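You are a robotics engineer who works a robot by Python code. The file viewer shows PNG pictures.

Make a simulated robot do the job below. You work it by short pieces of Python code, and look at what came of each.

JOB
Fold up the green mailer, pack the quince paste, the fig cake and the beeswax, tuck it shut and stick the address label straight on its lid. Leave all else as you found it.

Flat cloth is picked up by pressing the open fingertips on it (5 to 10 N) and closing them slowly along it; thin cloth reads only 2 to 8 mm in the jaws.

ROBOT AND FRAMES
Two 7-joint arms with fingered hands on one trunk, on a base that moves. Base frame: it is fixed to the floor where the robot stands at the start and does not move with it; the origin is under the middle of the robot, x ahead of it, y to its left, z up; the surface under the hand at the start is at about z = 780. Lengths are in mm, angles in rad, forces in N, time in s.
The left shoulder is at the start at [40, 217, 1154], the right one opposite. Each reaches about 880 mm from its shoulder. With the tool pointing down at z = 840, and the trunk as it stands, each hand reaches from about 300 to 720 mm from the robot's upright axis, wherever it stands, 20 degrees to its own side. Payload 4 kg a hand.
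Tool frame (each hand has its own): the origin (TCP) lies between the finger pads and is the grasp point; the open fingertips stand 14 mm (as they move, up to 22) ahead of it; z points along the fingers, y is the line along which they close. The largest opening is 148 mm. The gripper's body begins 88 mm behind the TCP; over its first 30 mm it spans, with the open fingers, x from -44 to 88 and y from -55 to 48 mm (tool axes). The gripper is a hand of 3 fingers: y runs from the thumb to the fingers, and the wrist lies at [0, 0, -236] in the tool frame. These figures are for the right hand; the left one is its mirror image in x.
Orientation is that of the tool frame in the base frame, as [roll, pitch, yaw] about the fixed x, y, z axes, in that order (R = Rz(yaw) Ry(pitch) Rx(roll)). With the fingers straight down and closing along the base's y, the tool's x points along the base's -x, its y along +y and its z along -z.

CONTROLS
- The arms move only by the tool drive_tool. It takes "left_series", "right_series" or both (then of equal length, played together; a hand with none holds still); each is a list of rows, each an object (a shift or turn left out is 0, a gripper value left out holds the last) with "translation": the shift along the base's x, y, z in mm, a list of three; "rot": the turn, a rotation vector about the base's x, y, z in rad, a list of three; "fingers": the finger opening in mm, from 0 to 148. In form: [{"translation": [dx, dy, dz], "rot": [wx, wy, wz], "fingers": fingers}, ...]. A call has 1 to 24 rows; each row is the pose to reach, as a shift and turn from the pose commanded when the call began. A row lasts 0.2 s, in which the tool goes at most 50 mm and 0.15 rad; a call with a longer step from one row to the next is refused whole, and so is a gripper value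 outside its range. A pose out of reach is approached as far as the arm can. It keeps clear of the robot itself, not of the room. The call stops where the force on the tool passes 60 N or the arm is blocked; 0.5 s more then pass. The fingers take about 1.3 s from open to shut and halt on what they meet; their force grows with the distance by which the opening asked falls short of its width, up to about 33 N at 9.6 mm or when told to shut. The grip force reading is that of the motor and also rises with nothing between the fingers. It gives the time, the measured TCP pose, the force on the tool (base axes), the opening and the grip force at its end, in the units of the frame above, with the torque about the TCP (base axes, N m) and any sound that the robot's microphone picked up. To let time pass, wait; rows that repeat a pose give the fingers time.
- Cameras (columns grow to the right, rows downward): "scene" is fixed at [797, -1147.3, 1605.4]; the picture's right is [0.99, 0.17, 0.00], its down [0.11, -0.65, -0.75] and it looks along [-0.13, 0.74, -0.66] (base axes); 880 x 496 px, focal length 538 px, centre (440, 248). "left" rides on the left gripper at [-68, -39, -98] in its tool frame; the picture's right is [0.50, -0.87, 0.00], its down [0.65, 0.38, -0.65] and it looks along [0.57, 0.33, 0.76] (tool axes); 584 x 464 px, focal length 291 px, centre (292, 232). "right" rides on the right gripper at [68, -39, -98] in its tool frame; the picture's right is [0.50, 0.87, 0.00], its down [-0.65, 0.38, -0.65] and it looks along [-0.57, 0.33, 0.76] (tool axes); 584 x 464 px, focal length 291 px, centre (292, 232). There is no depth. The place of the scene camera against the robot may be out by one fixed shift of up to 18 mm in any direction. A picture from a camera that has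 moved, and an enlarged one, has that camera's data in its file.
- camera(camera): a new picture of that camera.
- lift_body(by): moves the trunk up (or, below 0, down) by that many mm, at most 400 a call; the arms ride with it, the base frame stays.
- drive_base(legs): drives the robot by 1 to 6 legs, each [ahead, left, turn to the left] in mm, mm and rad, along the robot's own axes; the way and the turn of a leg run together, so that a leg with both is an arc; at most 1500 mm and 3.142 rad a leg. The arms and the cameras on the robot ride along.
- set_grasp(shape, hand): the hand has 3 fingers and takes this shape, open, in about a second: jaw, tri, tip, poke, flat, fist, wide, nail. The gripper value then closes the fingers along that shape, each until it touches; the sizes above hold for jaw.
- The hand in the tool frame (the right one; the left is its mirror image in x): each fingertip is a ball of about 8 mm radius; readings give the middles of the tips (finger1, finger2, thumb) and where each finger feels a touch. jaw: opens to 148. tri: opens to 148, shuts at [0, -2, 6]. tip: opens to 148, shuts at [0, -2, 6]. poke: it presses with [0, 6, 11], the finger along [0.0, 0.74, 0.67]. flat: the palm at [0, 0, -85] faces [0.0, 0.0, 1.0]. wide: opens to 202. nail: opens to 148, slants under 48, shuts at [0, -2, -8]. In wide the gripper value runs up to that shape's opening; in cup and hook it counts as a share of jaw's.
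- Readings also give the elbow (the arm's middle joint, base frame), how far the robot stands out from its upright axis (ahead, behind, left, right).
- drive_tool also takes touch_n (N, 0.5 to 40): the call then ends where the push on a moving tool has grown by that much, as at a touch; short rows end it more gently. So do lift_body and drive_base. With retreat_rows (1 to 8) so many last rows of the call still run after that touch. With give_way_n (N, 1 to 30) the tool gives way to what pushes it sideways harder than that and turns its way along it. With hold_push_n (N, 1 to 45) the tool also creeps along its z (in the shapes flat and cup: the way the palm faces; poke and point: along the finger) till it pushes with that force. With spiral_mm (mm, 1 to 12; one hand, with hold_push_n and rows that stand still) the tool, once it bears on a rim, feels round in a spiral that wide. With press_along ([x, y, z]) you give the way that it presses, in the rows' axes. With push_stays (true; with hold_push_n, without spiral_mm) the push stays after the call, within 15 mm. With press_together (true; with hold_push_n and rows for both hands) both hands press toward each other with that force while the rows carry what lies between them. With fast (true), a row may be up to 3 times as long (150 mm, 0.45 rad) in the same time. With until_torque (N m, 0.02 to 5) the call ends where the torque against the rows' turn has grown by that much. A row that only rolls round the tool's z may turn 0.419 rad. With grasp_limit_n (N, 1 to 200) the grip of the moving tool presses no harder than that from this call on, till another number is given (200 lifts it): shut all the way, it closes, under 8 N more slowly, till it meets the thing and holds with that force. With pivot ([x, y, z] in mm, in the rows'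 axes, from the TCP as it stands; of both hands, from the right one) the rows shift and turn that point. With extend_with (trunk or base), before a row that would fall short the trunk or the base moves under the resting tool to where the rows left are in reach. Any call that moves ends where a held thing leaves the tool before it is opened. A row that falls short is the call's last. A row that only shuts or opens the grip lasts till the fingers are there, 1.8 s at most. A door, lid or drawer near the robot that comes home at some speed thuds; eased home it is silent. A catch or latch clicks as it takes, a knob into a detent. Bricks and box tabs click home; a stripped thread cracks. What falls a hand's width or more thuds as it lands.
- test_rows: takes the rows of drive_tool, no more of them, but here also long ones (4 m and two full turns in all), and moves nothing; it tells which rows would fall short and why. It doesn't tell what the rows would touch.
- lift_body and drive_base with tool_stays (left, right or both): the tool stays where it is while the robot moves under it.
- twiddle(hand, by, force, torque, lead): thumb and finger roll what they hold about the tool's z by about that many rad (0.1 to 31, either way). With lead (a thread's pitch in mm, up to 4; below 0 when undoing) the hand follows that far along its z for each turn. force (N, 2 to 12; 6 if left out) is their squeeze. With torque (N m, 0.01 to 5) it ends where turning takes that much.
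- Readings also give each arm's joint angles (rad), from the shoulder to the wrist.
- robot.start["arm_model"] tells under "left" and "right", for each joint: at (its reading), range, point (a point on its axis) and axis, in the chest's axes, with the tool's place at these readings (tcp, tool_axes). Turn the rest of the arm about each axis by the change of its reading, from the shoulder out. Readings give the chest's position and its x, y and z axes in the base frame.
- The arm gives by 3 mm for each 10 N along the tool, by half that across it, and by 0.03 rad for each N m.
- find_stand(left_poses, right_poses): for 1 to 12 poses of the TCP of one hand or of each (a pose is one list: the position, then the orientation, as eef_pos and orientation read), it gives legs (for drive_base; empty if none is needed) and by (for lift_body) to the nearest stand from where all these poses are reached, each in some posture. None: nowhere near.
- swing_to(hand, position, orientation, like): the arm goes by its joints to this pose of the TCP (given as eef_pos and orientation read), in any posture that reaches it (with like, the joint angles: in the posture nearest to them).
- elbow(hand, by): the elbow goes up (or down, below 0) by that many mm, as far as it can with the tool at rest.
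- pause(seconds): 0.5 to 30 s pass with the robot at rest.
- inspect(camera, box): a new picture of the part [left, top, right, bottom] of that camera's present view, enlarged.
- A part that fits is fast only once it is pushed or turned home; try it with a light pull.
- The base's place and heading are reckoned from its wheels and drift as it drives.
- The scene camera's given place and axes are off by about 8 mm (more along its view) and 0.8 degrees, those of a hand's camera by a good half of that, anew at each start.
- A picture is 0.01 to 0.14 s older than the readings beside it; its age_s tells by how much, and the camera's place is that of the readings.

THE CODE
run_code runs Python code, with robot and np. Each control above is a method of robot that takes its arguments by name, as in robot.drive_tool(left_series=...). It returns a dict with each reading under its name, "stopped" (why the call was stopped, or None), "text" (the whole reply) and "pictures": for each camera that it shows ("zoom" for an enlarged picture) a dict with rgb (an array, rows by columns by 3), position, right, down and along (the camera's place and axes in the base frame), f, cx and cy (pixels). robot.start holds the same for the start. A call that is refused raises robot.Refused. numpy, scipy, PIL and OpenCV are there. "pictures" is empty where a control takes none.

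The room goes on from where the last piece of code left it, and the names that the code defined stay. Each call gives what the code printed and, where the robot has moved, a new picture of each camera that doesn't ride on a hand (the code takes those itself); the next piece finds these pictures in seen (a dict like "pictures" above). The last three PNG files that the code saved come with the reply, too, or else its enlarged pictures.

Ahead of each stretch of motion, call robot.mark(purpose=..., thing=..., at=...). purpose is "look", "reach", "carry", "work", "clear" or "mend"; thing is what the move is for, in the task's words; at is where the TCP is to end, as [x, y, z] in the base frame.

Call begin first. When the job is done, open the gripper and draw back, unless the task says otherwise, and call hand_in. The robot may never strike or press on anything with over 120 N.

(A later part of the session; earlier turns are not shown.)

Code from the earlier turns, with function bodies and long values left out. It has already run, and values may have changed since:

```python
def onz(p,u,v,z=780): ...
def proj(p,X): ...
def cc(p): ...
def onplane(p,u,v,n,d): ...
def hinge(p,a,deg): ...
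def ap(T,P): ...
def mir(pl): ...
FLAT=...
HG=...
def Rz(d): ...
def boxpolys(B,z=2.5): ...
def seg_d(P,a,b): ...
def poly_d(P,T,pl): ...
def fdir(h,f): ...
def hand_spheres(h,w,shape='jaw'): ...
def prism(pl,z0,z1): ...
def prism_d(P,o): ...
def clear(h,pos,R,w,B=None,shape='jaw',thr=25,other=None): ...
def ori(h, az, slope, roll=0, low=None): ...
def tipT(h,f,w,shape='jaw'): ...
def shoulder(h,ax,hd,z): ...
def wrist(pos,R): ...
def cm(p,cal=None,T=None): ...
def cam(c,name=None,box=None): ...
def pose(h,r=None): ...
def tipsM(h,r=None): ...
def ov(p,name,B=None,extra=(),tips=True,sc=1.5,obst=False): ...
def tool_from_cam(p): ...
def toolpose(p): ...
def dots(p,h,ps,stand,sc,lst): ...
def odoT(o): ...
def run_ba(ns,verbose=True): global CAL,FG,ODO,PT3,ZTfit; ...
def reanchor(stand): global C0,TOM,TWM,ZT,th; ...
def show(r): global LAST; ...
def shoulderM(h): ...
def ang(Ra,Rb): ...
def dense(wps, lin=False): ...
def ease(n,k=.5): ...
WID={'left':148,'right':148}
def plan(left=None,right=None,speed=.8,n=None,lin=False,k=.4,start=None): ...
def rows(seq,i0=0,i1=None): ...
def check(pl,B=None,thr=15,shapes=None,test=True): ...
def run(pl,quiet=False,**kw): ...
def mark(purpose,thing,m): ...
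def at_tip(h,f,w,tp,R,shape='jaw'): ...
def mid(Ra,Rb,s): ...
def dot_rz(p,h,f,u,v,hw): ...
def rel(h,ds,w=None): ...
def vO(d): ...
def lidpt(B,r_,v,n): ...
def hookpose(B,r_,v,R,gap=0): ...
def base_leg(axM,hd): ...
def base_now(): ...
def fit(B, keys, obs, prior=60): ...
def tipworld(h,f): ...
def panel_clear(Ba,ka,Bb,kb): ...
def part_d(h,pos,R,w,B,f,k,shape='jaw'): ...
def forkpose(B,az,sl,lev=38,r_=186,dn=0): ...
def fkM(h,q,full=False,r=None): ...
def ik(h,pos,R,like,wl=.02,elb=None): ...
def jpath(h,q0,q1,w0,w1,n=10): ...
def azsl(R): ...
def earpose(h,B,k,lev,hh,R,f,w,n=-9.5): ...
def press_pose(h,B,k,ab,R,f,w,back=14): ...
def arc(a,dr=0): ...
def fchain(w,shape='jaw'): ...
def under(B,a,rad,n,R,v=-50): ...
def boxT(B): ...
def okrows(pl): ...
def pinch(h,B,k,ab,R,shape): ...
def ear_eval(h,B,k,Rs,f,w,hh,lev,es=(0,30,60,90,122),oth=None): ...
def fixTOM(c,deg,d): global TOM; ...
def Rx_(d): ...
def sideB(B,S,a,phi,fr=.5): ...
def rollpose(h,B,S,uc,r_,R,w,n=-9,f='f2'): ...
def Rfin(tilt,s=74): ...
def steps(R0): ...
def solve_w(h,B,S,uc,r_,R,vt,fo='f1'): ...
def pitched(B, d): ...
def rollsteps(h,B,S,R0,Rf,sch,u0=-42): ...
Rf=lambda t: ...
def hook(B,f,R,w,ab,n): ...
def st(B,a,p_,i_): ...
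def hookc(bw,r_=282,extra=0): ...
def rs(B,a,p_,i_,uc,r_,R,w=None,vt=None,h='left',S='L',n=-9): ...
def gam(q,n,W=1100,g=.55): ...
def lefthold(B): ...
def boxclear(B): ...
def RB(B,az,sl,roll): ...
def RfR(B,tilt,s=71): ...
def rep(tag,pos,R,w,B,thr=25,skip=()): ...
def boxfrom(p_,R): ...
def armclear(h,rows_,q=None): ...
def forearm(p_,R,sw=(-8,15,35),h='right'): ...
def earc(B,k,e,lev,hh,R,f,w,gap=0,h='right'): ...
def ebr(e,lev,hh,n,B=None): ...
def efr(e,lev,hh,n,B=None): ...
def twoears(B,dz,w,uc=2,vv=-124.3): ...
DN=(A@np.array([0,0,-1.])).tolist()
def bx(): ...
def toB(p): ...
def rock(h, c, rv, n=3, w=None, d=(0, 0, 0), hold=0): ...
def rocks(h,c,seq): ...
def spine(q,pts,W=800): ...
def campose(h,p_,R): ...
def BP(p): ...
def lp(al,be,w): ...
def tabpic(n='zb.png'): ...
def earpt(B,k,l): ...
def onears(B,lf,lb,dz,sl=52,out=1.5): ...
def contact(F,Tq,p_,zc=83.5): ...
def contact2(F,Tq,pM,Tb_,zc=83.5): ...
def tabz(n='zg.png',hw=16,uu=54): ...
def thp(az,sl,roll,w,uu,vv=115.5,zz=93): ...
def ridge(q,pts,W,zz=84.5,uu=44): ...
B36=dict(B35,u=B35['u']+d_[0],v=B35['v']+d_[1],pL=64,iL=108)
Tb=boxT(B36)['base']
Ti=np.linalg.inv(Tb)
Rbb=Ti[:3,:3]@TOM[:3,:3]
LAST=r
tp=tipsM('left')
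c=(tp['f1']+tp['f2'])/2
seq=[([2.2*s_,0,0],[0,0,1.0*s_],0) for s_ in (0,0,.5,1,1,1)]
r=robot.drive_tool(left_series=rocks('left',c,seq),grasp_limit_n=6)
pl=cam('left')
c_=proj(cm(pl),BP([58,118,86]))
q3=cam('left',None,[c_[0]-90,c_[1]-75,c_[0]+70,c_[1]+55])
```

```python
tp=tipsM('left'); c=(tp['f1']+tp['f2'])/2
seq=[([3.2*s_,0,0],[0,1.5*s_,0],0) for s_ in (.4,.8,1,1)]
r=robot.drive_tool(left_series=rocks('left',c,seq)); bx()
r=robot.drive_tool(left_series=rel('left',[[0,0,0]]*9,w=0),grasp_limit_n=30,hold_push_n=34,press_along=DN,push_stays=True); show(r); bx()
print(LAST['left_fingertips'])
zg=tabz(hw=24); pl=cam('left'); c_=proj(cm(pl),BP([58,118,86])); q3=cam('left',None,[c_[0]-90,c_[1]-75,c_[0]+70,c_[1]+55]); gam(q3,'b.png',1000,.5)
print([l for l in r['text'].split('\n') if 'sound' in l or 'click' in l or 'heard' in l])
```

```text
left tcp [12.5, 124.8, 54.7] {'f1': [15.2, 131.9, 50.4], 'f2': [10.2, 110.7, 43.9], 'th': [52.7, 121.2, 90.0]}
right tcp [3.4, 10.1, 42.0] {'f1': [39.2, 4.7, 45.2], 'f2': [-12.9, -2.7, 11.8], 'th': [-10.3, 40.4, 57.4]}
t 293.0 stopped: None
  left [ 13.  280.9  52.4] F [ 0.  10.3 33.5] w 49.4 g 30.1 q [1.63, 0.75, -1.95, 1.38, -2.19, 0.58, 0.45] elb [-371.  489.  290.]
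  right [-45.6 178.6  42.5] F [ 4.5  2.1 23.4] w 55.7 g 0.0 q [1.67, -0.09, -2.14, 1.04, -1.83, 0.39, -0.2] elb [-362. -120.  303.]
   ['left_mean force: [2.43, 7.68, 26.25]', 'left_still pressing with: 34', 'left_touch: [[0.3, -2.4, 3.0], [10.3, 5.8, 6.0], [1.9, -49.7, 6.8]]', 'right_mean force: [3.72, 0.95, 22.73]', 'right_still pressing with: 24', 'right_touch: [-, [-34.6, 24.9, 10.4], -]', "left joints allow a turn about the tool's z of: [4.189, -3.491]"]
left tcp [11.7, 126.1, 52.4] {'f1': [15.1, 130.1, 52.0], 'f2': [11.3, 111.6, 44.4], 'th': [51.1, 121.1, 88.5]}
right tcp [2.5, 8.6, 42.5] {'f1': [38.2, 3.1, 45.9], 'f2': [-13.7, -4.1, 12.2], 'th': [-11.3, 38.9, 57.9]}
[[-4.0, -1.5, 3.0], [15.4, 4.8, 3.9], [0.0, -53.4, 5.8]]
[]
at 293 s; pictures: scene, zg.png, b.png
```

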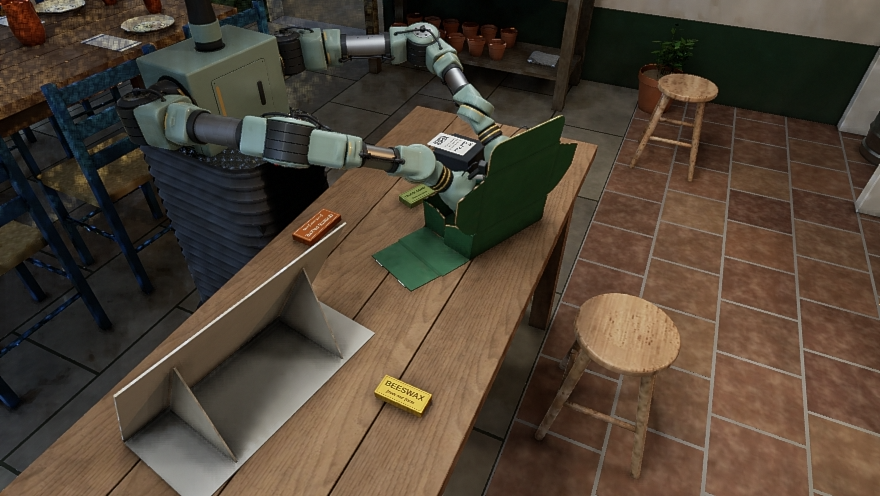

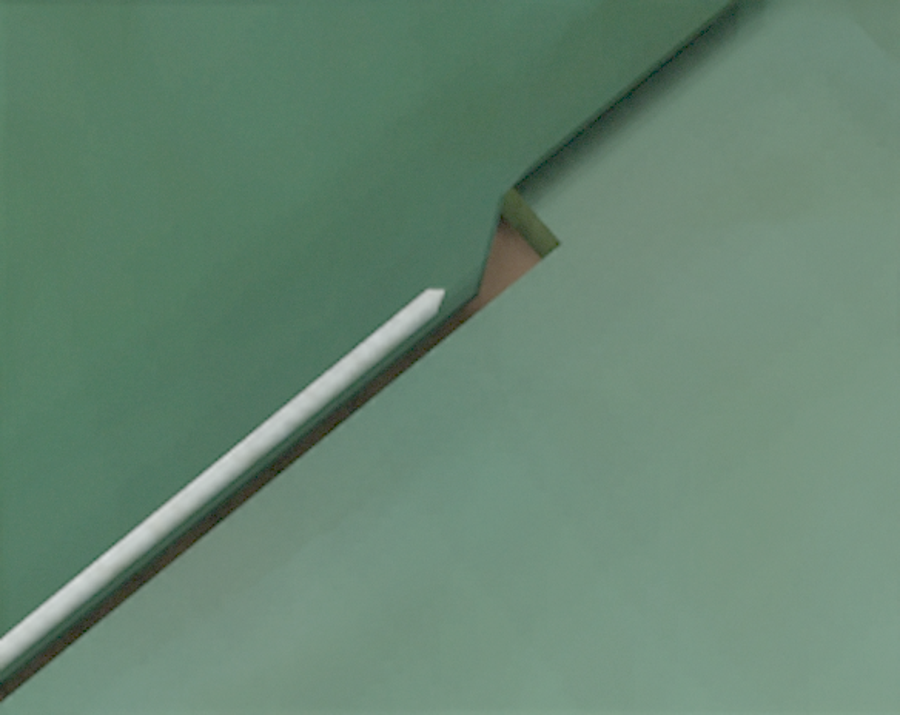

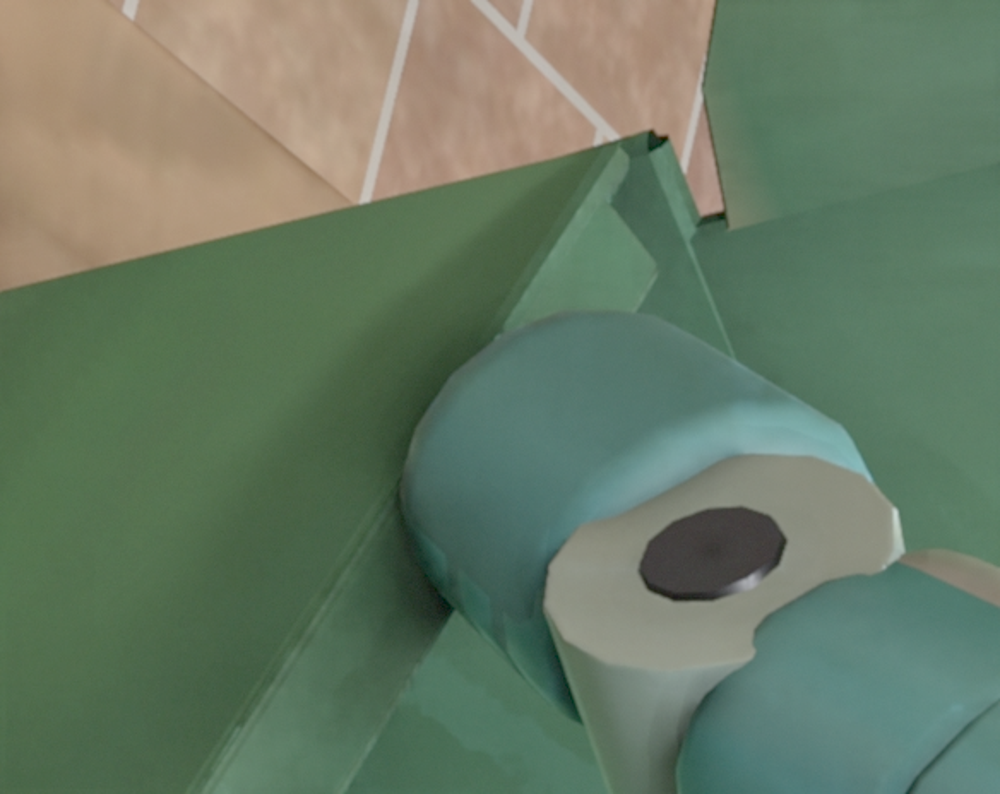

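```python
s=cam('scene','s.png'); q=cam('right'); gam(q,'r.png',1100,.5); z=cam('scene',None,[350,120,590,290]); gam(z,'z.png',1100,.8); bx()
print(FLAT); print(HG)
```

```text
left tcp [11.7, 126.1, 52.4] {'f1': [15.1, 130.1, 52.0], 'f2': [11.3, 111.6, 44.4], 'th': [51.1, 121.1, 88.5]}
right tcp [2.5, 8.6, 42.5] {'f1': [38.2, 3.1, 45.9], 'f2': [-13.7, -4.1, 12.2], 'th': [-11.3, 38.9, 57.9]}
{'base': [(-82, -124), (82, -124), (82, 124), (-82, 124)], 'fw': [(-82, -122), (-160, -122), (-160, -11), (-149, 0), (-160, 11), (-160, 122), (-82, 122)], 'bw': [(82, -122), (161, -122), (161, 122), (82, 122)], 'eBL': [(85, 121), (86, 197), (141.5, 198), (154.5, 174), (158, 121)], 'eBR': [(85, -121), (86, -197), (141.5, -198), (154.5, -174), (158, -121)], 'eFL': [(-85, 121), (-86, 197), (-141.5, 198), (-154.5, 174), (-158, 121)], 'eFR': [(-85, -121), (-86, -197), (-141.5, -198), (-154.5, -174), (-158, -121)], 'sL': [(-82, 124), (82, 124), (82, 204.5), (-82, 204.5)], 'pL': [(-78, 204.5), (78, 204.5), (78, 211.5), (-78, 211.5)], 'iL': [(-78, 211.5), (78, 211.5), (75, 288), (58, 288), (56, 291), (30, 291), (28, 288), (-28, 288), (-30, 291), (-56, 291), (-58, 288), (-75, 288)], 'lid': [(161, -114), (317.5, -114), (317.5, 114), (161, 114)], 'wL': [(162, 114), (171, 135), (183, 151), (199, 165), (214, 175), (229, 184), (286, 184), (310, 114)], 'wR': [(162, -114), (171, -135), (183, -151), (199, -165), (214, -175), (229, -184), (286, -184), (310, -114)], 'tuck': [(317.5, -110), (370, -110), (384, -104), (390, -90), (390, 90), (384, 104), (370, 110), (317.5, 110)], 'sR': [(-82, -124), (82, -124), (82, -204.5), (-82, -204.5)], 'pR': [(-78, -204.5), (78, -204.5), (78, -211.5), (-78, -211.5)], 'iR': [(-78, -211.5), (78, -211.5), (75, -288), (58, -288), (56, -291), (30, -291), (28, -288), (-28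, -288), (-30, -291), (-56, -291), (-58, -288), (-75, -288)]}
{'fw': ('base', (-82, 0, 1.5), (0, 1, 0)), 'bw': ('base', (82, 0, 1.5), (0, -1, 0)), 'eFL': ('fw', (0, 121, 1.5), (1, 0, 0)), 'eFR': ('fw', (0, -121, 1.5), (-1, 0, 0)), 'eBL': ('bw', (0, 121, 1.5), (1, 0, 0)), 'eBR': ('bw', (0, -121, 1.5), (-1, 0, 0)), 'sL': ('base', (0, 124, 1.5), (1, 0, 0)), 'pL': ('sL', (0, 204.5, 1.5), (1, 0, 0)), 'iL': ('pL', (0, 211.5, 1.5), (1, 0, 0)), 'sR': ('base', (0, -124, 1.5), (-1, 0, 0)), 'pR': ('sR', (0, -204.5, 1.5), (-1, 0, 0)), 'iR': ('pR', (0, -211.5, 1.5), (-1, 0, 0)), 'lid': ('bw', (161, 0, 1.5), (0, -1, 0)), 'wL': ('lid', (0, 114, 1.5), (1, 0, 0)), 'wR': ('lid', (0, -114, 1.5), (-1, 0, 0)), 'tuck': ('lid', (317.5, 0, 1.5), (0, -1, 0))}
at 293 s; pictures: s.png, r.png, z.png
```

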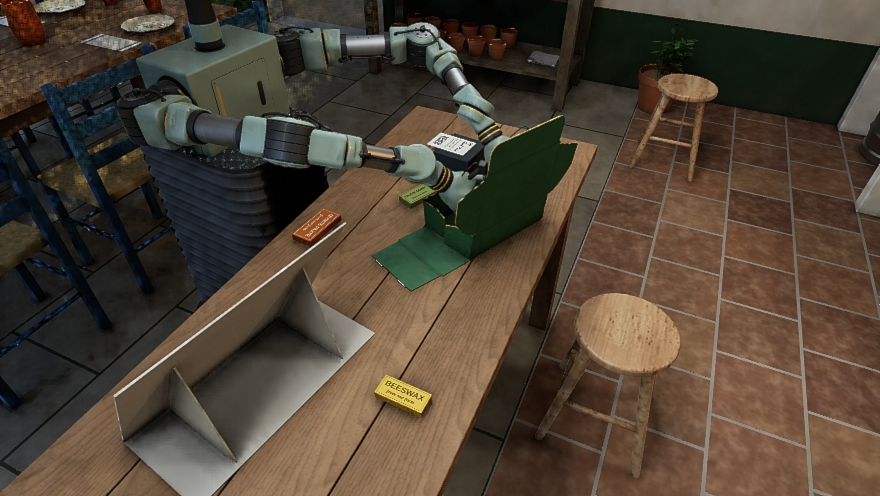

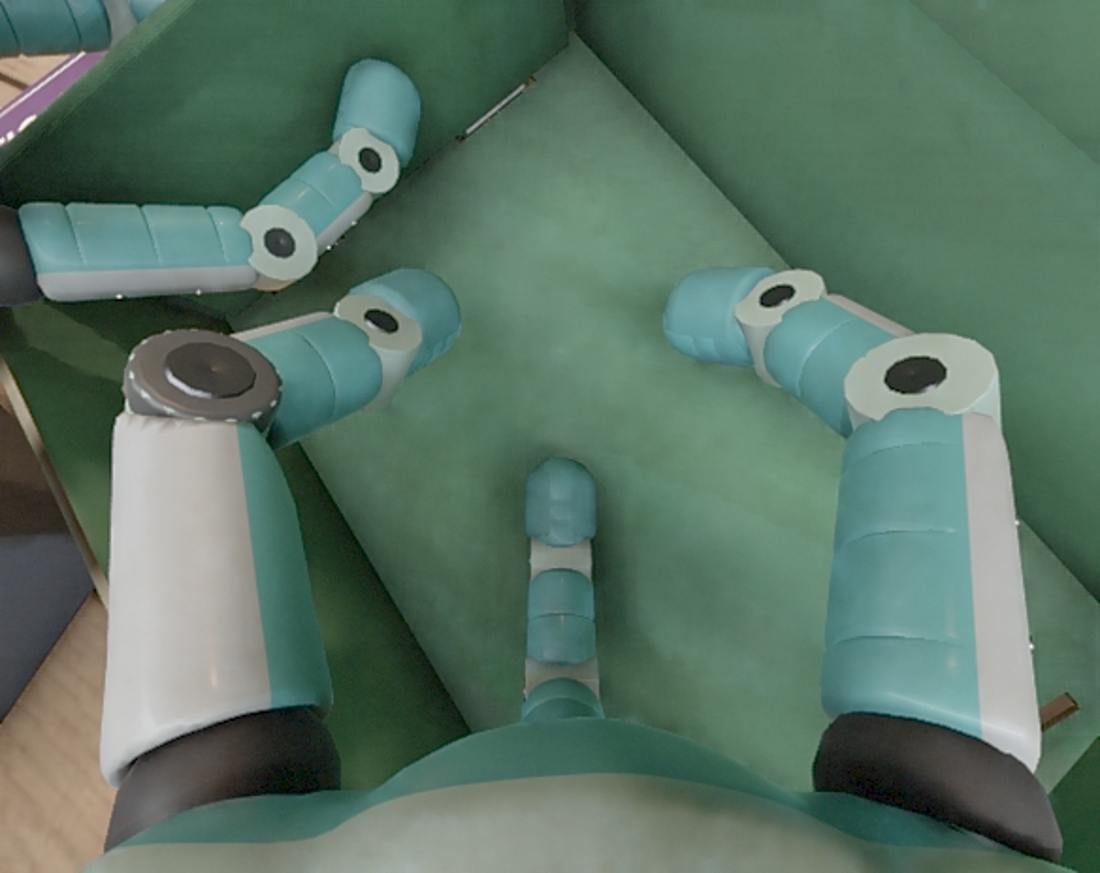

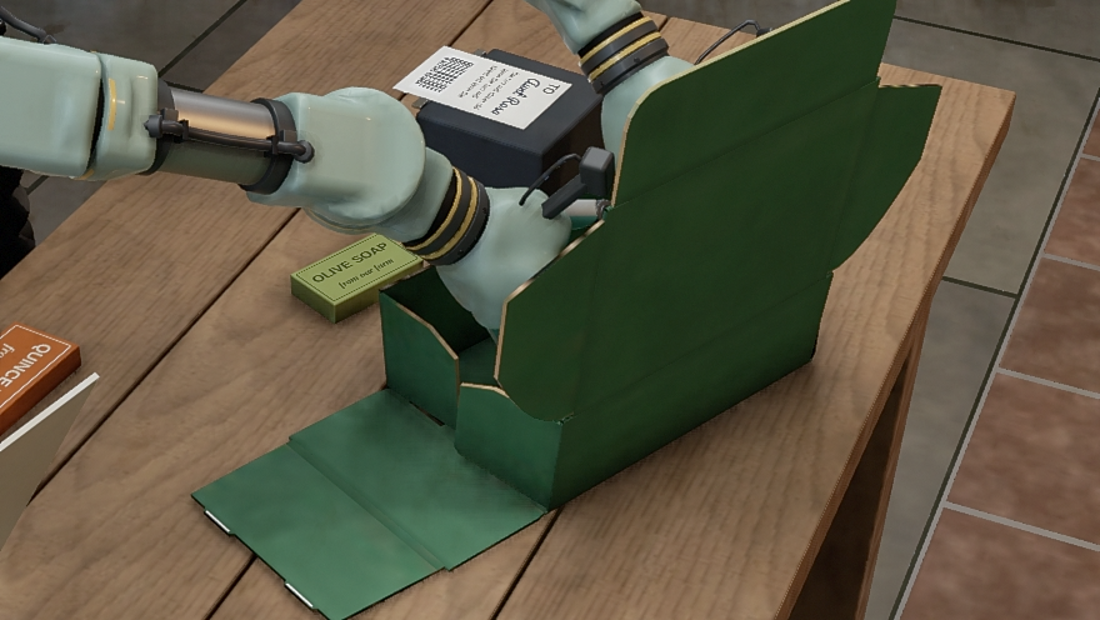

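```python
tabz('zg.png',24)
q=cam('left'); gam(q,'l.png',1100,.5)
```

```text
at 293 s; pictures: zg.png, l.png
```

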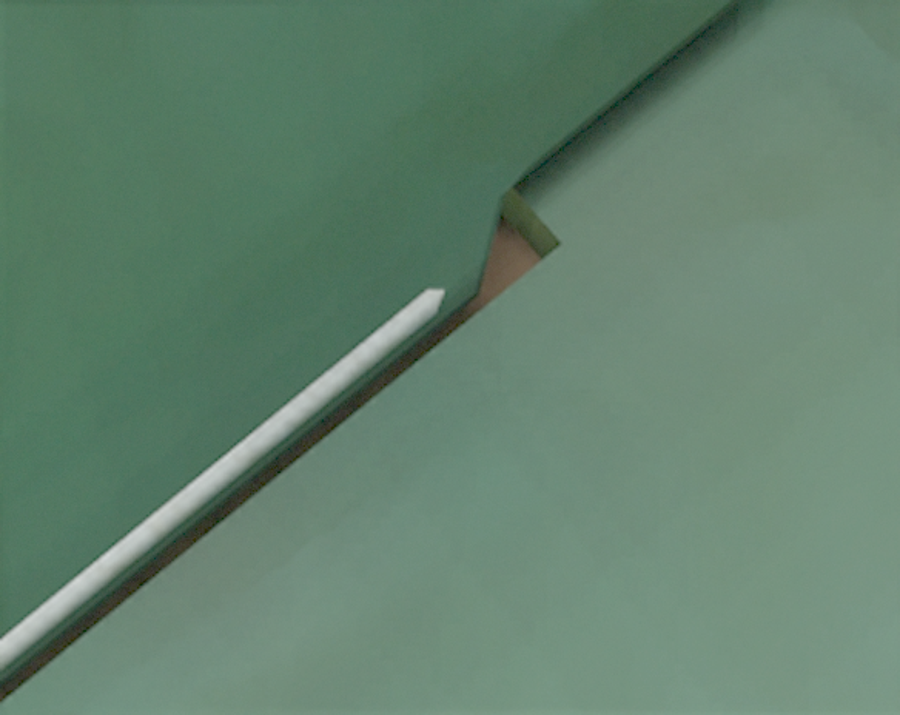

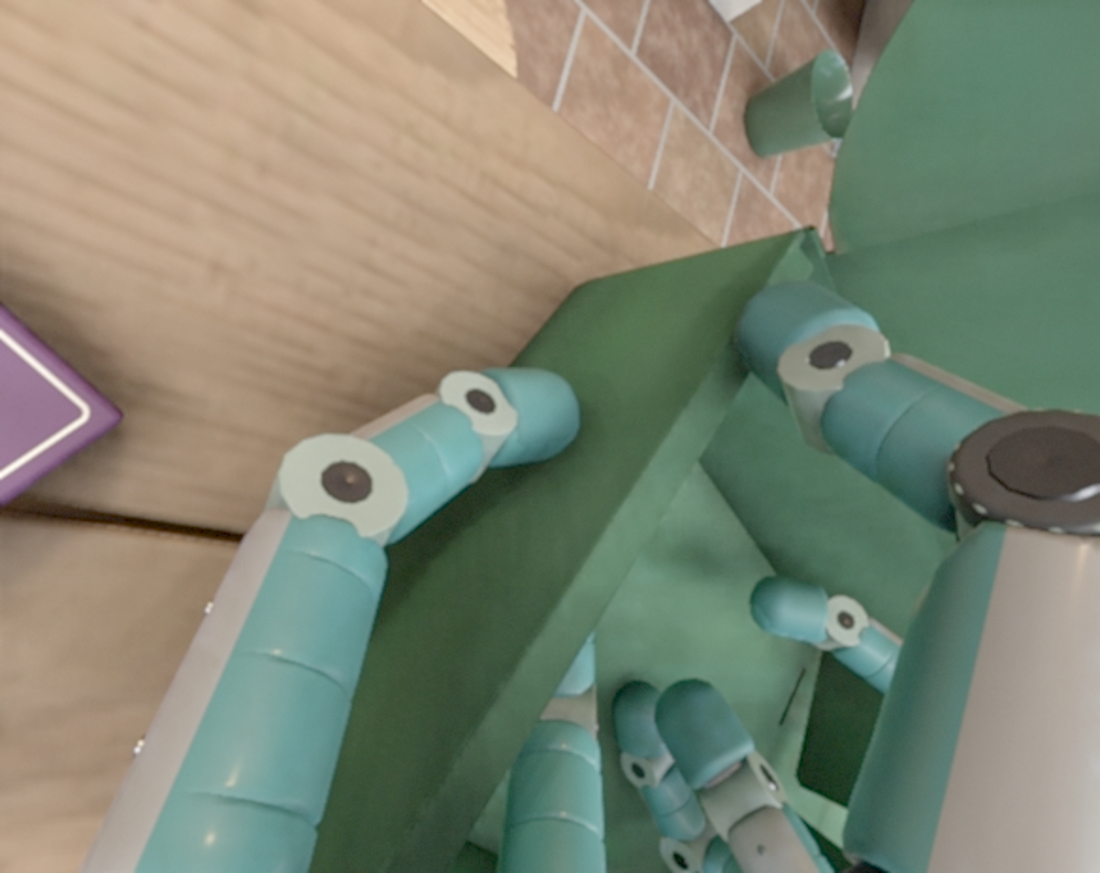

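```python
pl_,Rl_=pose('left'); pr_,Rr_=pose('right')
print(clear('left',pl_,Rl_,86,B36,other=('right',pr_,Rr_,56)))
print('thumb at w', {w:ap(Ti,pl_+Rl_@tipT('left','th',w)).round(1).tolist() for w in (80,86,90,96)})
```

```text
[(-7, 'thtip', 'pL'), (-6, 'thtip', 'iL'), (-5, 'thtip', 'sL'), (-2, 'thtip', 'eBL'), (5, 'palm', 'fw'), (8, 'palm', 'iL'), (8, 'palm', 'pL'), (9, 'wrist', 'iL'), (9, 'wrist', 'pL'), (12, 'f2', 'fw'), (12, 'f2tip', 'base'), (13, 'f2tip', 'iL'), (13, 'wrist', 'sL'), (15, 'f2tip', 'table'), (15, 'palm', 'sL'), (16, 'f2', 'pL'), (16, 'palm', 'eFL'), (16, 'wrist', 'fw'), (17, 'wrist', 'eFL'), (22, 'f1', 'fig'), (22, 'f2', 'eFL'), (23, 'f1', 'pL'), (23, 'f1', 'sL'), (23, 'f2', 'sL')]
thumb at w {80: [47.7, 121.7, 84.4], 86: [49.7, 121.4, 86.6], 90: [51.0, 121.2, 88.1], 96: [53.0, 120.9, 90.3]}
at 293 s; pictures: none, as the robot has not moved
```

```python
mark('work','green mailer: press the left tabs home',pl_)
r=robot.drive_tool(left_series=rel('left',[[0,0,0]]*8,84),hold_push_n=44,press_along=DN,push_stays=True,grasp_limit_n=200); WID['left']=84; show(r); bx()
tabz('zg.png',24)
q=cam('left'); gam(q,'l.png',1100,.5)
```

```text
t 295.7 stopped: None
  left [ 11.3 278.5  43. ] F [-4.2  2.7 42.3] w 92.4 g 0.0 q [1.67, 0.7, -2.02, 1.34, -2.07, 0.61, 0.31] elb [-366.  476.  299.]
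  right [-45.8 178.3  42.2] F [ 6.   2.6 22.8] w 55.7 g 0.3 q [1.66, -0.09, -2.14, 1.04, -1.83, 0.39, -0.19] elb [-361. -118.  301.]
   ['left_mean force: [-0.08, 4.6, 36.1]', 'left_still pressing with: 44', 'left_touch: [-, -, [-5.5, -64.0, 7.3]]', 'right_mean force: [5.7, 1.3, 23.01]', 'right_still pressing with: 24', 'right_touch: [-, [-34.7, 24.8, 9.8], -]', "left joints allow a turn about the tool's z of: [4.363, -3.491]"]
left tcp [11.2, 123.2, 43.0] {'f1': [0.5, 170.8, 29.6], 'f2': [-5.3, 86.2, 14.3], 'th': [61.8, 112.5, 84.3]}
right tcp [2.4, 8.2, 42.2] {'f1': [38.2, 2.8, 45.7], 'f2': [-13.6, -4.4, 11.8], 'th': [-11.5, 38.3, 57.7]}
at 297 s; pictures: scene, zg.png, l.png
```

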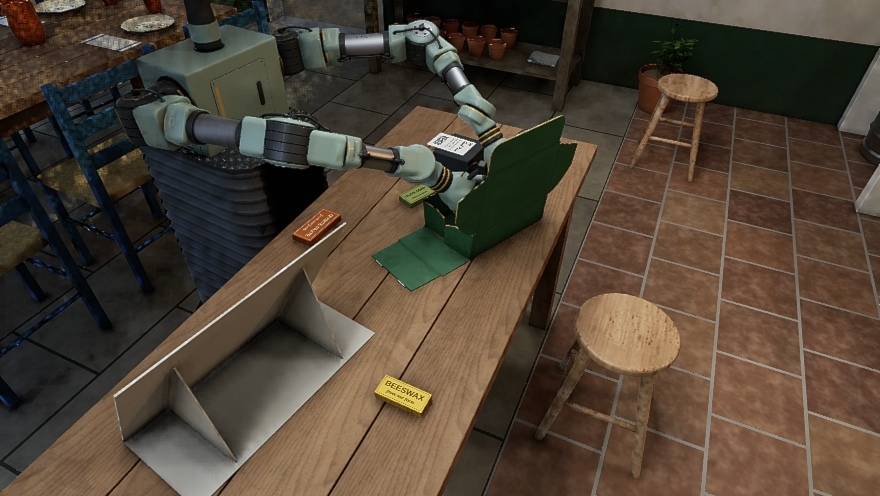

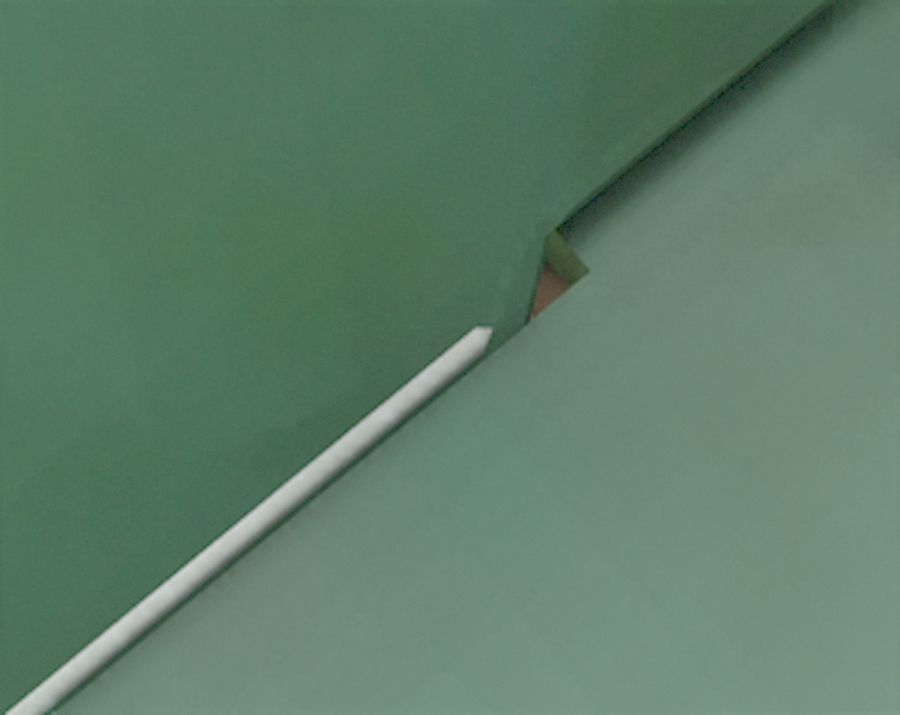

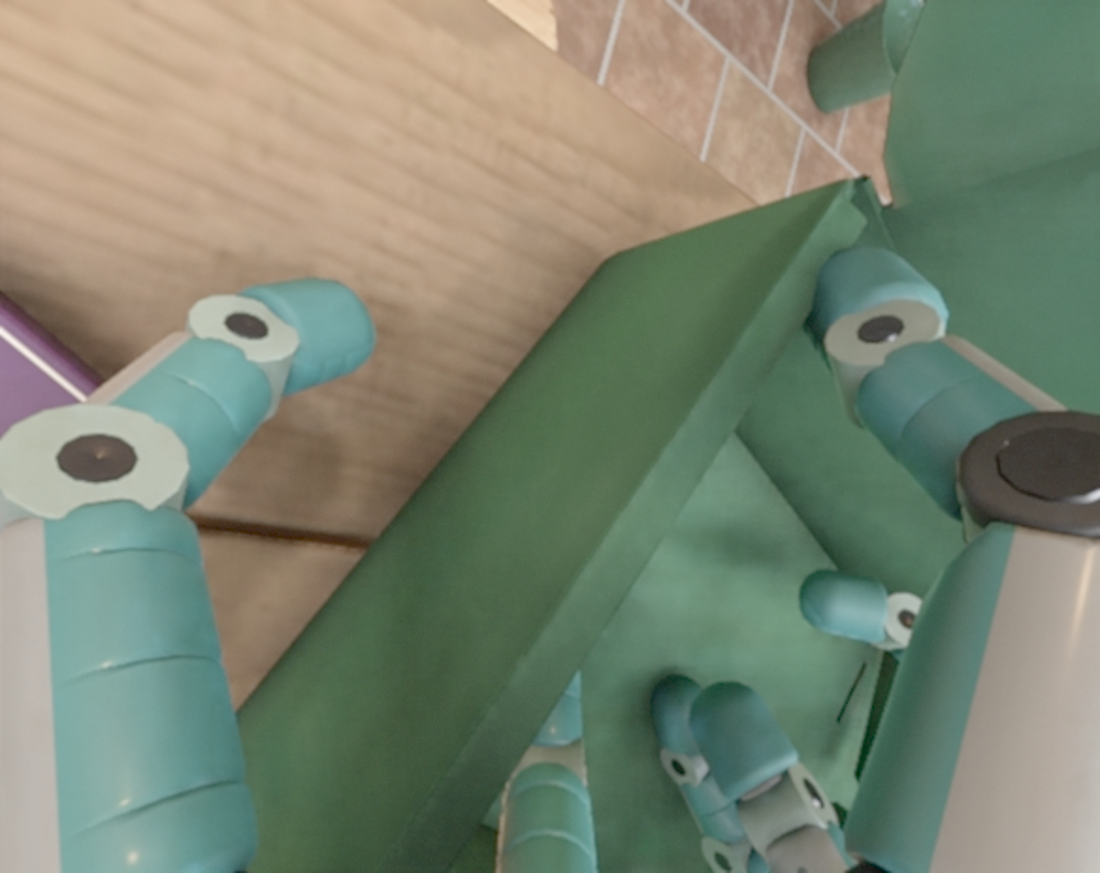

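```python
print(LAST['left_ft'] if 'left_ft' in LAST else [k for k in LAST if 'left' in k])
q=cam('left',None,[420,75,500,140]); gam(q,'l.png',1000,.45); ql=q
c_=proj(cm(cam('right')),BP([-43,117,3])); print(c_)
q2=cam('right',None,[c_[0]-45,c_[1]-45,c_[0]+45,c_[1]+35]); gam(q2,'zf.png',1000,.38)
q3=cam('right'); gam(q3,'r.png',1100,.45)
```

```text
['left_eef_pos', 'left_orientation', 'left_wrist_force', 'left_mean force', 'left_still pressing with', 'left_ft_torque', 'left_width', 'left_grip_force', 'left_shape', 'left_fingertips', 'left_touch', 'left_joint angles', 'left_elbow', "left joints allow a turn about the tool's z of", 'trunk travel left (down, up)']
[164.4 141.1]
at 299 s; pictures: l.png, zf.png, r.png
```

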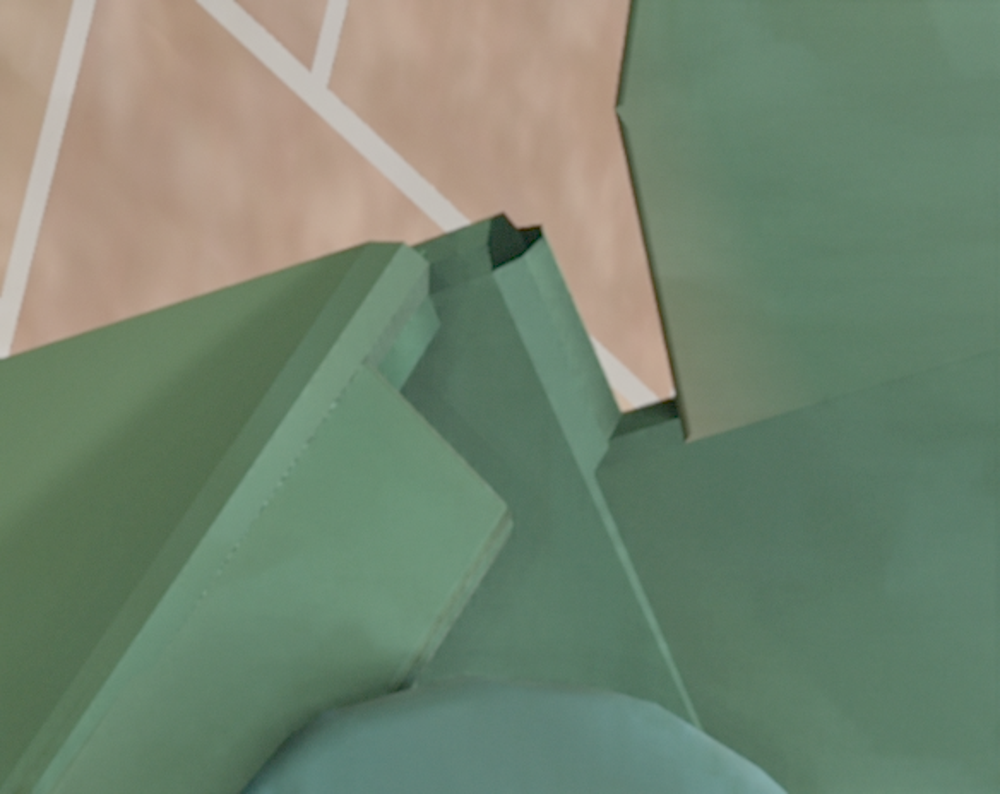

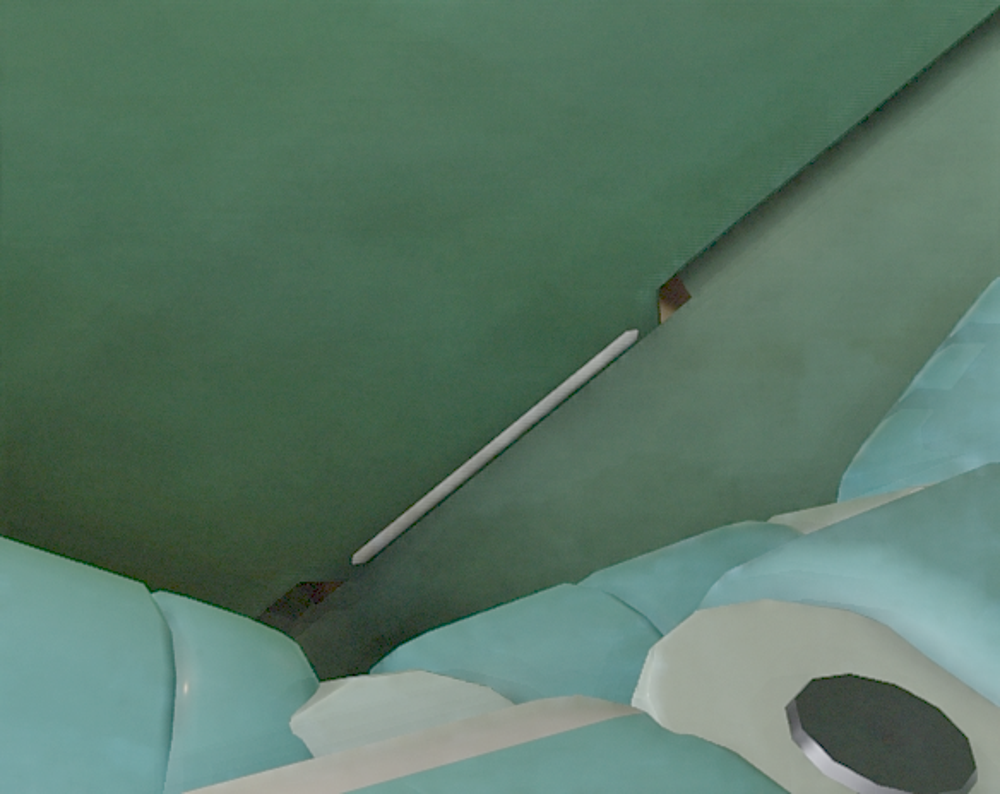

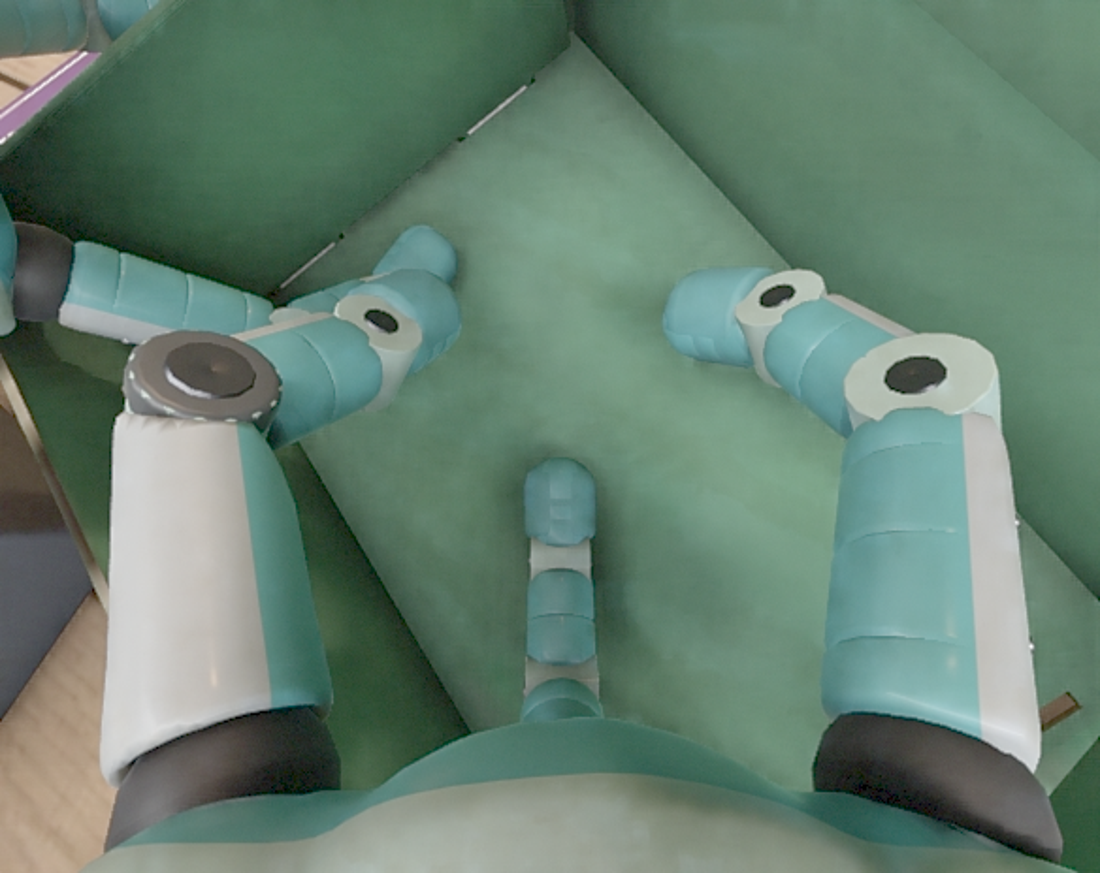

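```python
spine(ql,[(365,365),(508,510)],1000)
pl_,Rl_=pose('left')
print(contact(LAST['left_wrist_force'],LAST['left_ft_torque'],pl_))
print(clear('left',pl_,Rl_,92,B36)[:12])
qb=toB(ql); s_=1000/ql['rgb'].shape[1]
for nm,(u_,v_),uu in (('outer top rear a',(370,243),82),('outer top rear b',(402,243),82),('c',(428,262),82),('ear top a',(495,272),83),('ear top b',(545,235),83)):
    print(nm,onplane(qb,u_/s_,v_/s_,[1,0,0],uu).round(1))
qb2=toB(q2); s_=1000/q2['rgb'].shape[1]
for nm,(u_,v_) in (('slot corner',(691,296)),('slot edge',(500,460))): print(nm,onz(qb2,u_/s_,v_/s_,2.85).round(1))
vv=onz(qb2,500/s_,460/s_,2.85)[1]
for nm,(u_,v_) in (('caps',(495,447)),('caps r',(635,333)),('caps f',(357,560)),('panel edge',(800,180))): print(nm,onplane(qb2,u_/s_,v_/s_,[0,1,0],vv).round(1))
```

```text
spine [[78.0, 126.4, 83.4], [78.0, 120.4, 85.4]] tilt 18.3
(array([-69.8, 120. ,  83.5]), array([-4.9,  0.7, 42.3]), 'tz pred', -70, -770)
[(-9, 'thtip', 'iL'), (-6, 'th', 'pL'), (-4, 'thtip', 'eBL'), (-1, 'thtip', 'sL'), (0, 'f2tip', 'base'), (3, 'f2tip', 'table'), (3, 'palm', 'fw'), (7, 'wrist', 'iL'), (7, 'wrist', 'pL'), (8, 'palm', 'iL'), (8, 'palm', 'pL'), (11, 'f2', 'fw')]
outer top rear a [ 82.  128.1  82.4]
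outer top rear b [ 82.  127.8  83.3]
c [ 82.  126.9  83.7]
ear top a [ 83.  125.4  84.8]
ear top b [ 83.  126.1  86.5]
slot corner [-26.4 117.    2.8]
slot edge [-43.7 116.6   2.8]
caps [-43.2 116.6   4.1]
caps r [-30.8 116.6   4. ]
caps f [-55.6 116.6   4.1]
panel edge [-15.4 116.6   5.2]
at 299 s; pictures: none, as the robot has not moved
```

```python
B37=dict(B36,sL=88.5,pL=73,iL=108)
pl_,Rl_=pose('left'); pr_,Rr_=pose('right')
st={'left':(pl_-[0,0,26],Rl_,84)}
W=[(pl_+[0,0,4],Rl_,88),(pl_+[0,0,26]+Rbb.T@[-6,2,0],mid(Rl_,thp(0,60,0,40,15)[1],.3),76),thp(0,60,0,40,15,121.8,104)]
PL=plan(left=W,start=st,speed=.7)
for p,R,w in PL['left']: print(ap(Ti,p).round(),round(w),clear('left',p,R,w,B37,other=('right',pr_,Rr_,56),thr=12)[:4])
print(okrows(PL))
```

```text
[ 11. 123.  17.] 84 [(-21, 'f2tip', 'table'), (-18, 'wrist', 'iL'), (-18, 'wrist', 'pL'), (-13, 'wrist', 'sL')]
[ 11. 123.  46.] 88 [(-6, 'thtip', 'iL'), (-5, 'th', 'pL'), (-4, 'thtip', 'eBL'), (1, 'thtip', 'sL')]
[  5. 127.  72.] 73 [(1, 'thtip', 'iL'), (1, 'thtip', 'pL'), (3, 'thtip', 'sL'), (6, 'thtip', 'eBL')]
[ -4. 125.  88.] 54 [(9, 'thtip', 'iL'), (9, 'thtip', 'pL'), (11, 'thtip', 'sL')]
[-12. 122.  95.] 40 [(10, 'f1tip', 'pL'), (10, 'f1tip', 'sL'), (10, 'thtip', 'iL'), (10, 'thtip', 'pL')]
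(True, 'every row is in reach')
at 299 s; pictures: scene
```

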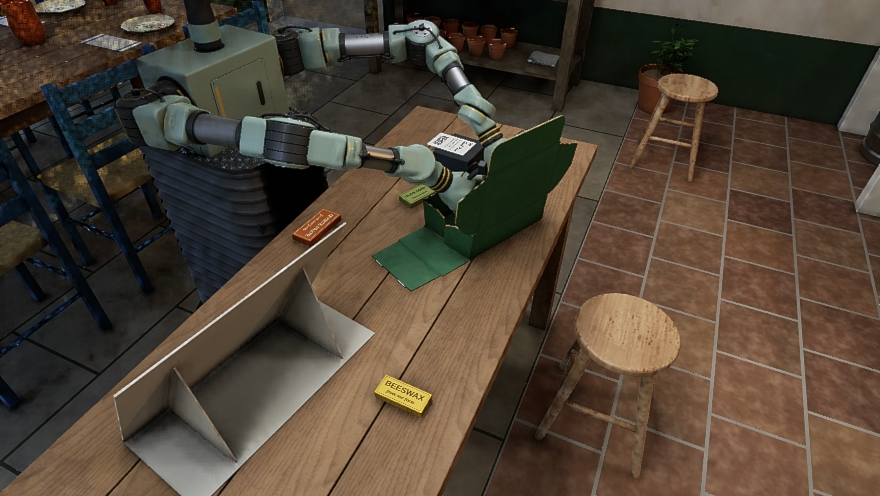

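```python
fin=thp(0,60,0,40,15,121.8,104)
W=[(pl_+[0,0,1]+Rbb.T@[0,-2,0],Rl_,90),(pl_+[0,0,24]+Rbb.T@[-5,-4,0],mid(Rl_,fin[1],.25),80),fin]
PL=plan(left=W,start=st,n=8)
ok=okrows(PL); print(ok)
if ok[0]:
    mark('reach','green mailer: ridge of the left wall',fin[0]); r=run(PL); bx()
    tabz('zg.png',24); ql=cam('left'); gam(ql,'l.png',1168,.5)
```

```text
(True, 'every row is in reach')
t 300.7 stopped: None
  left [ -9.4 285.   90.6] F [ 0.6 -0.   0.2] w 40.7 g 0.0 q [1.78, 0.7, -1.96, 1.27, -1.73, 0.97, 0.04] elb [-368.  475.  337.]
  right [-45.  178.6  42.2] F [ 1.9  2.6 24.4] w 55.8 g 0.0 q [1.68, -0.08, -2.14, 1.06, -1.84, 0.39, -0.18] elb [-365. -119.  302.]
   ['right_still pressing with: 24', 'right_touch: [-, [-33.9, 25.5, 10.4], -]', "left joints allow a turn about the tool's z of: [2.967, -2.967]"]
left tcp [-10.2, 120.3, 90.6] {'f1': [-19.3, 141.8, 79.0], 'f2': [-16.6, 97.6, 81.1], 'th': [14.5, 120.9, 100.5]}
right tcp [3.0, 8.8, 42.2] {'f1': [38.7, 3.4, 45.5], 'f2': [-13.3, -4.0, 12.0], 'th': [-10.8, 39.0, 57.6]}
at 301 s; pictures: scene, zg.png, l.png
```

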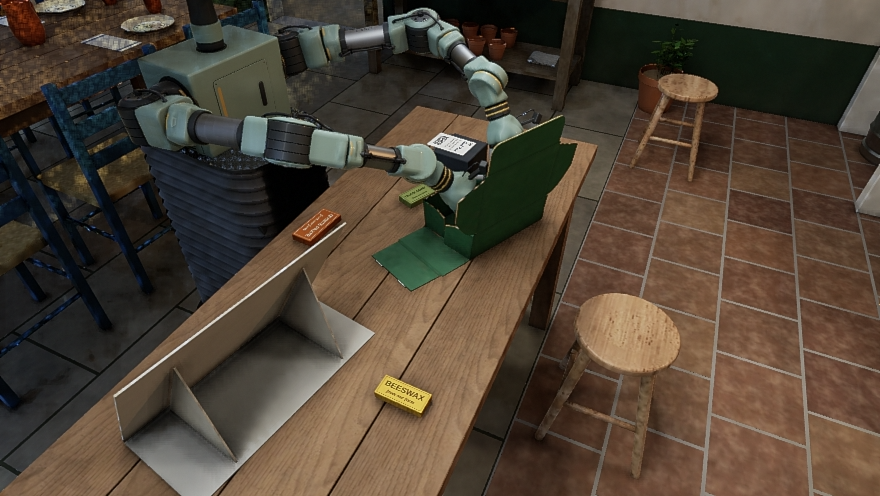

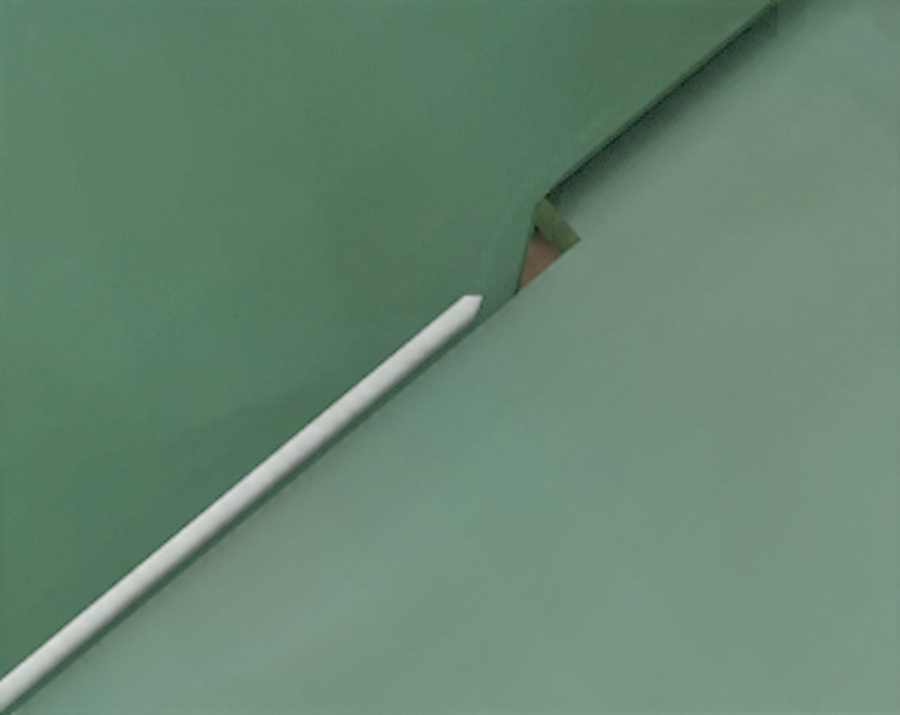

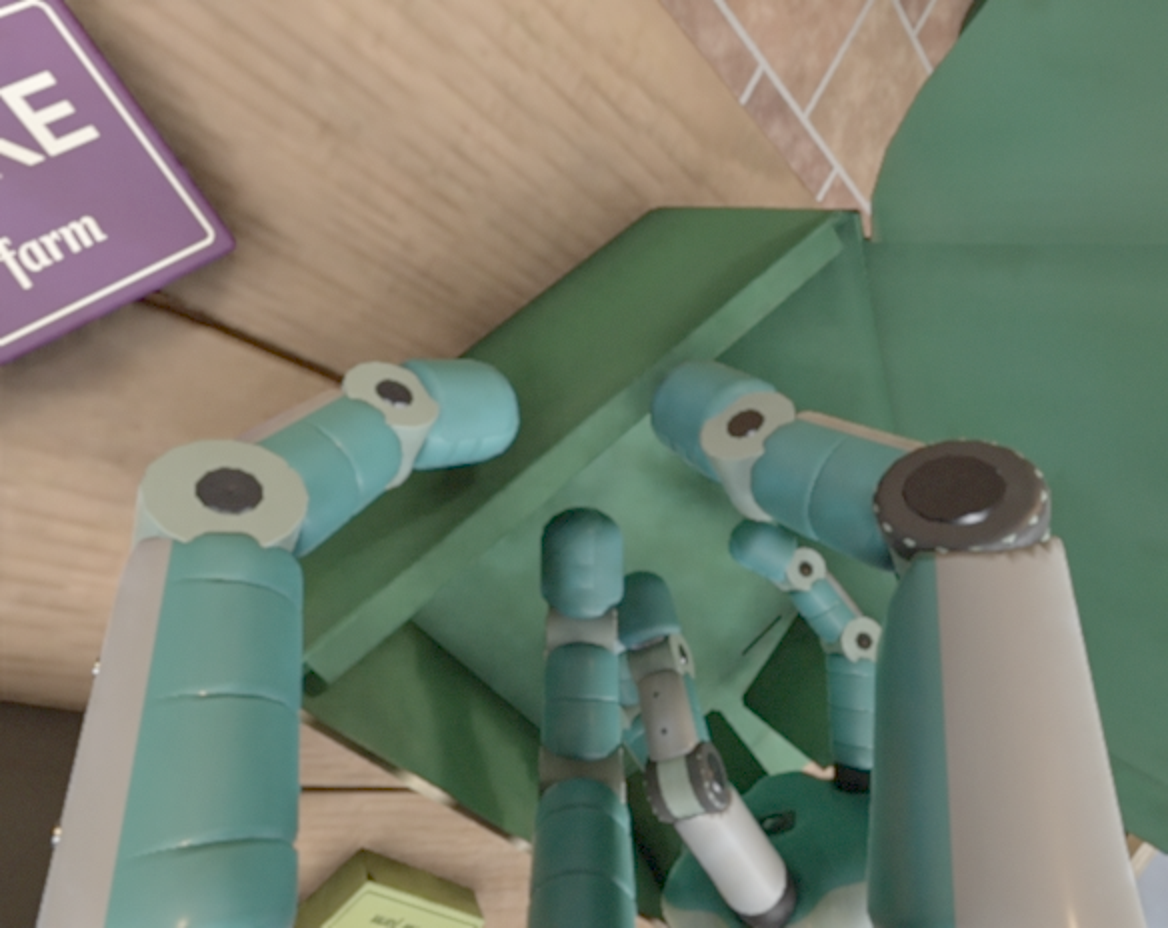

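```python
qa=cam('left',None,[380,90,450,146]); gam(qa,'a.png',900,.45)
qb_=cam('left',None,[140,300,210,356]); gam(qb_,'b.png',900,.4)
qc=cam('left',None,[280,170,350,226]); gam(qc,'c.png',900,.45)
print(toB(ql)['position'])
```

```text
[-29.5 193.9 188.5]
at 301 s; pictures: a.png, b.png, c.png
```

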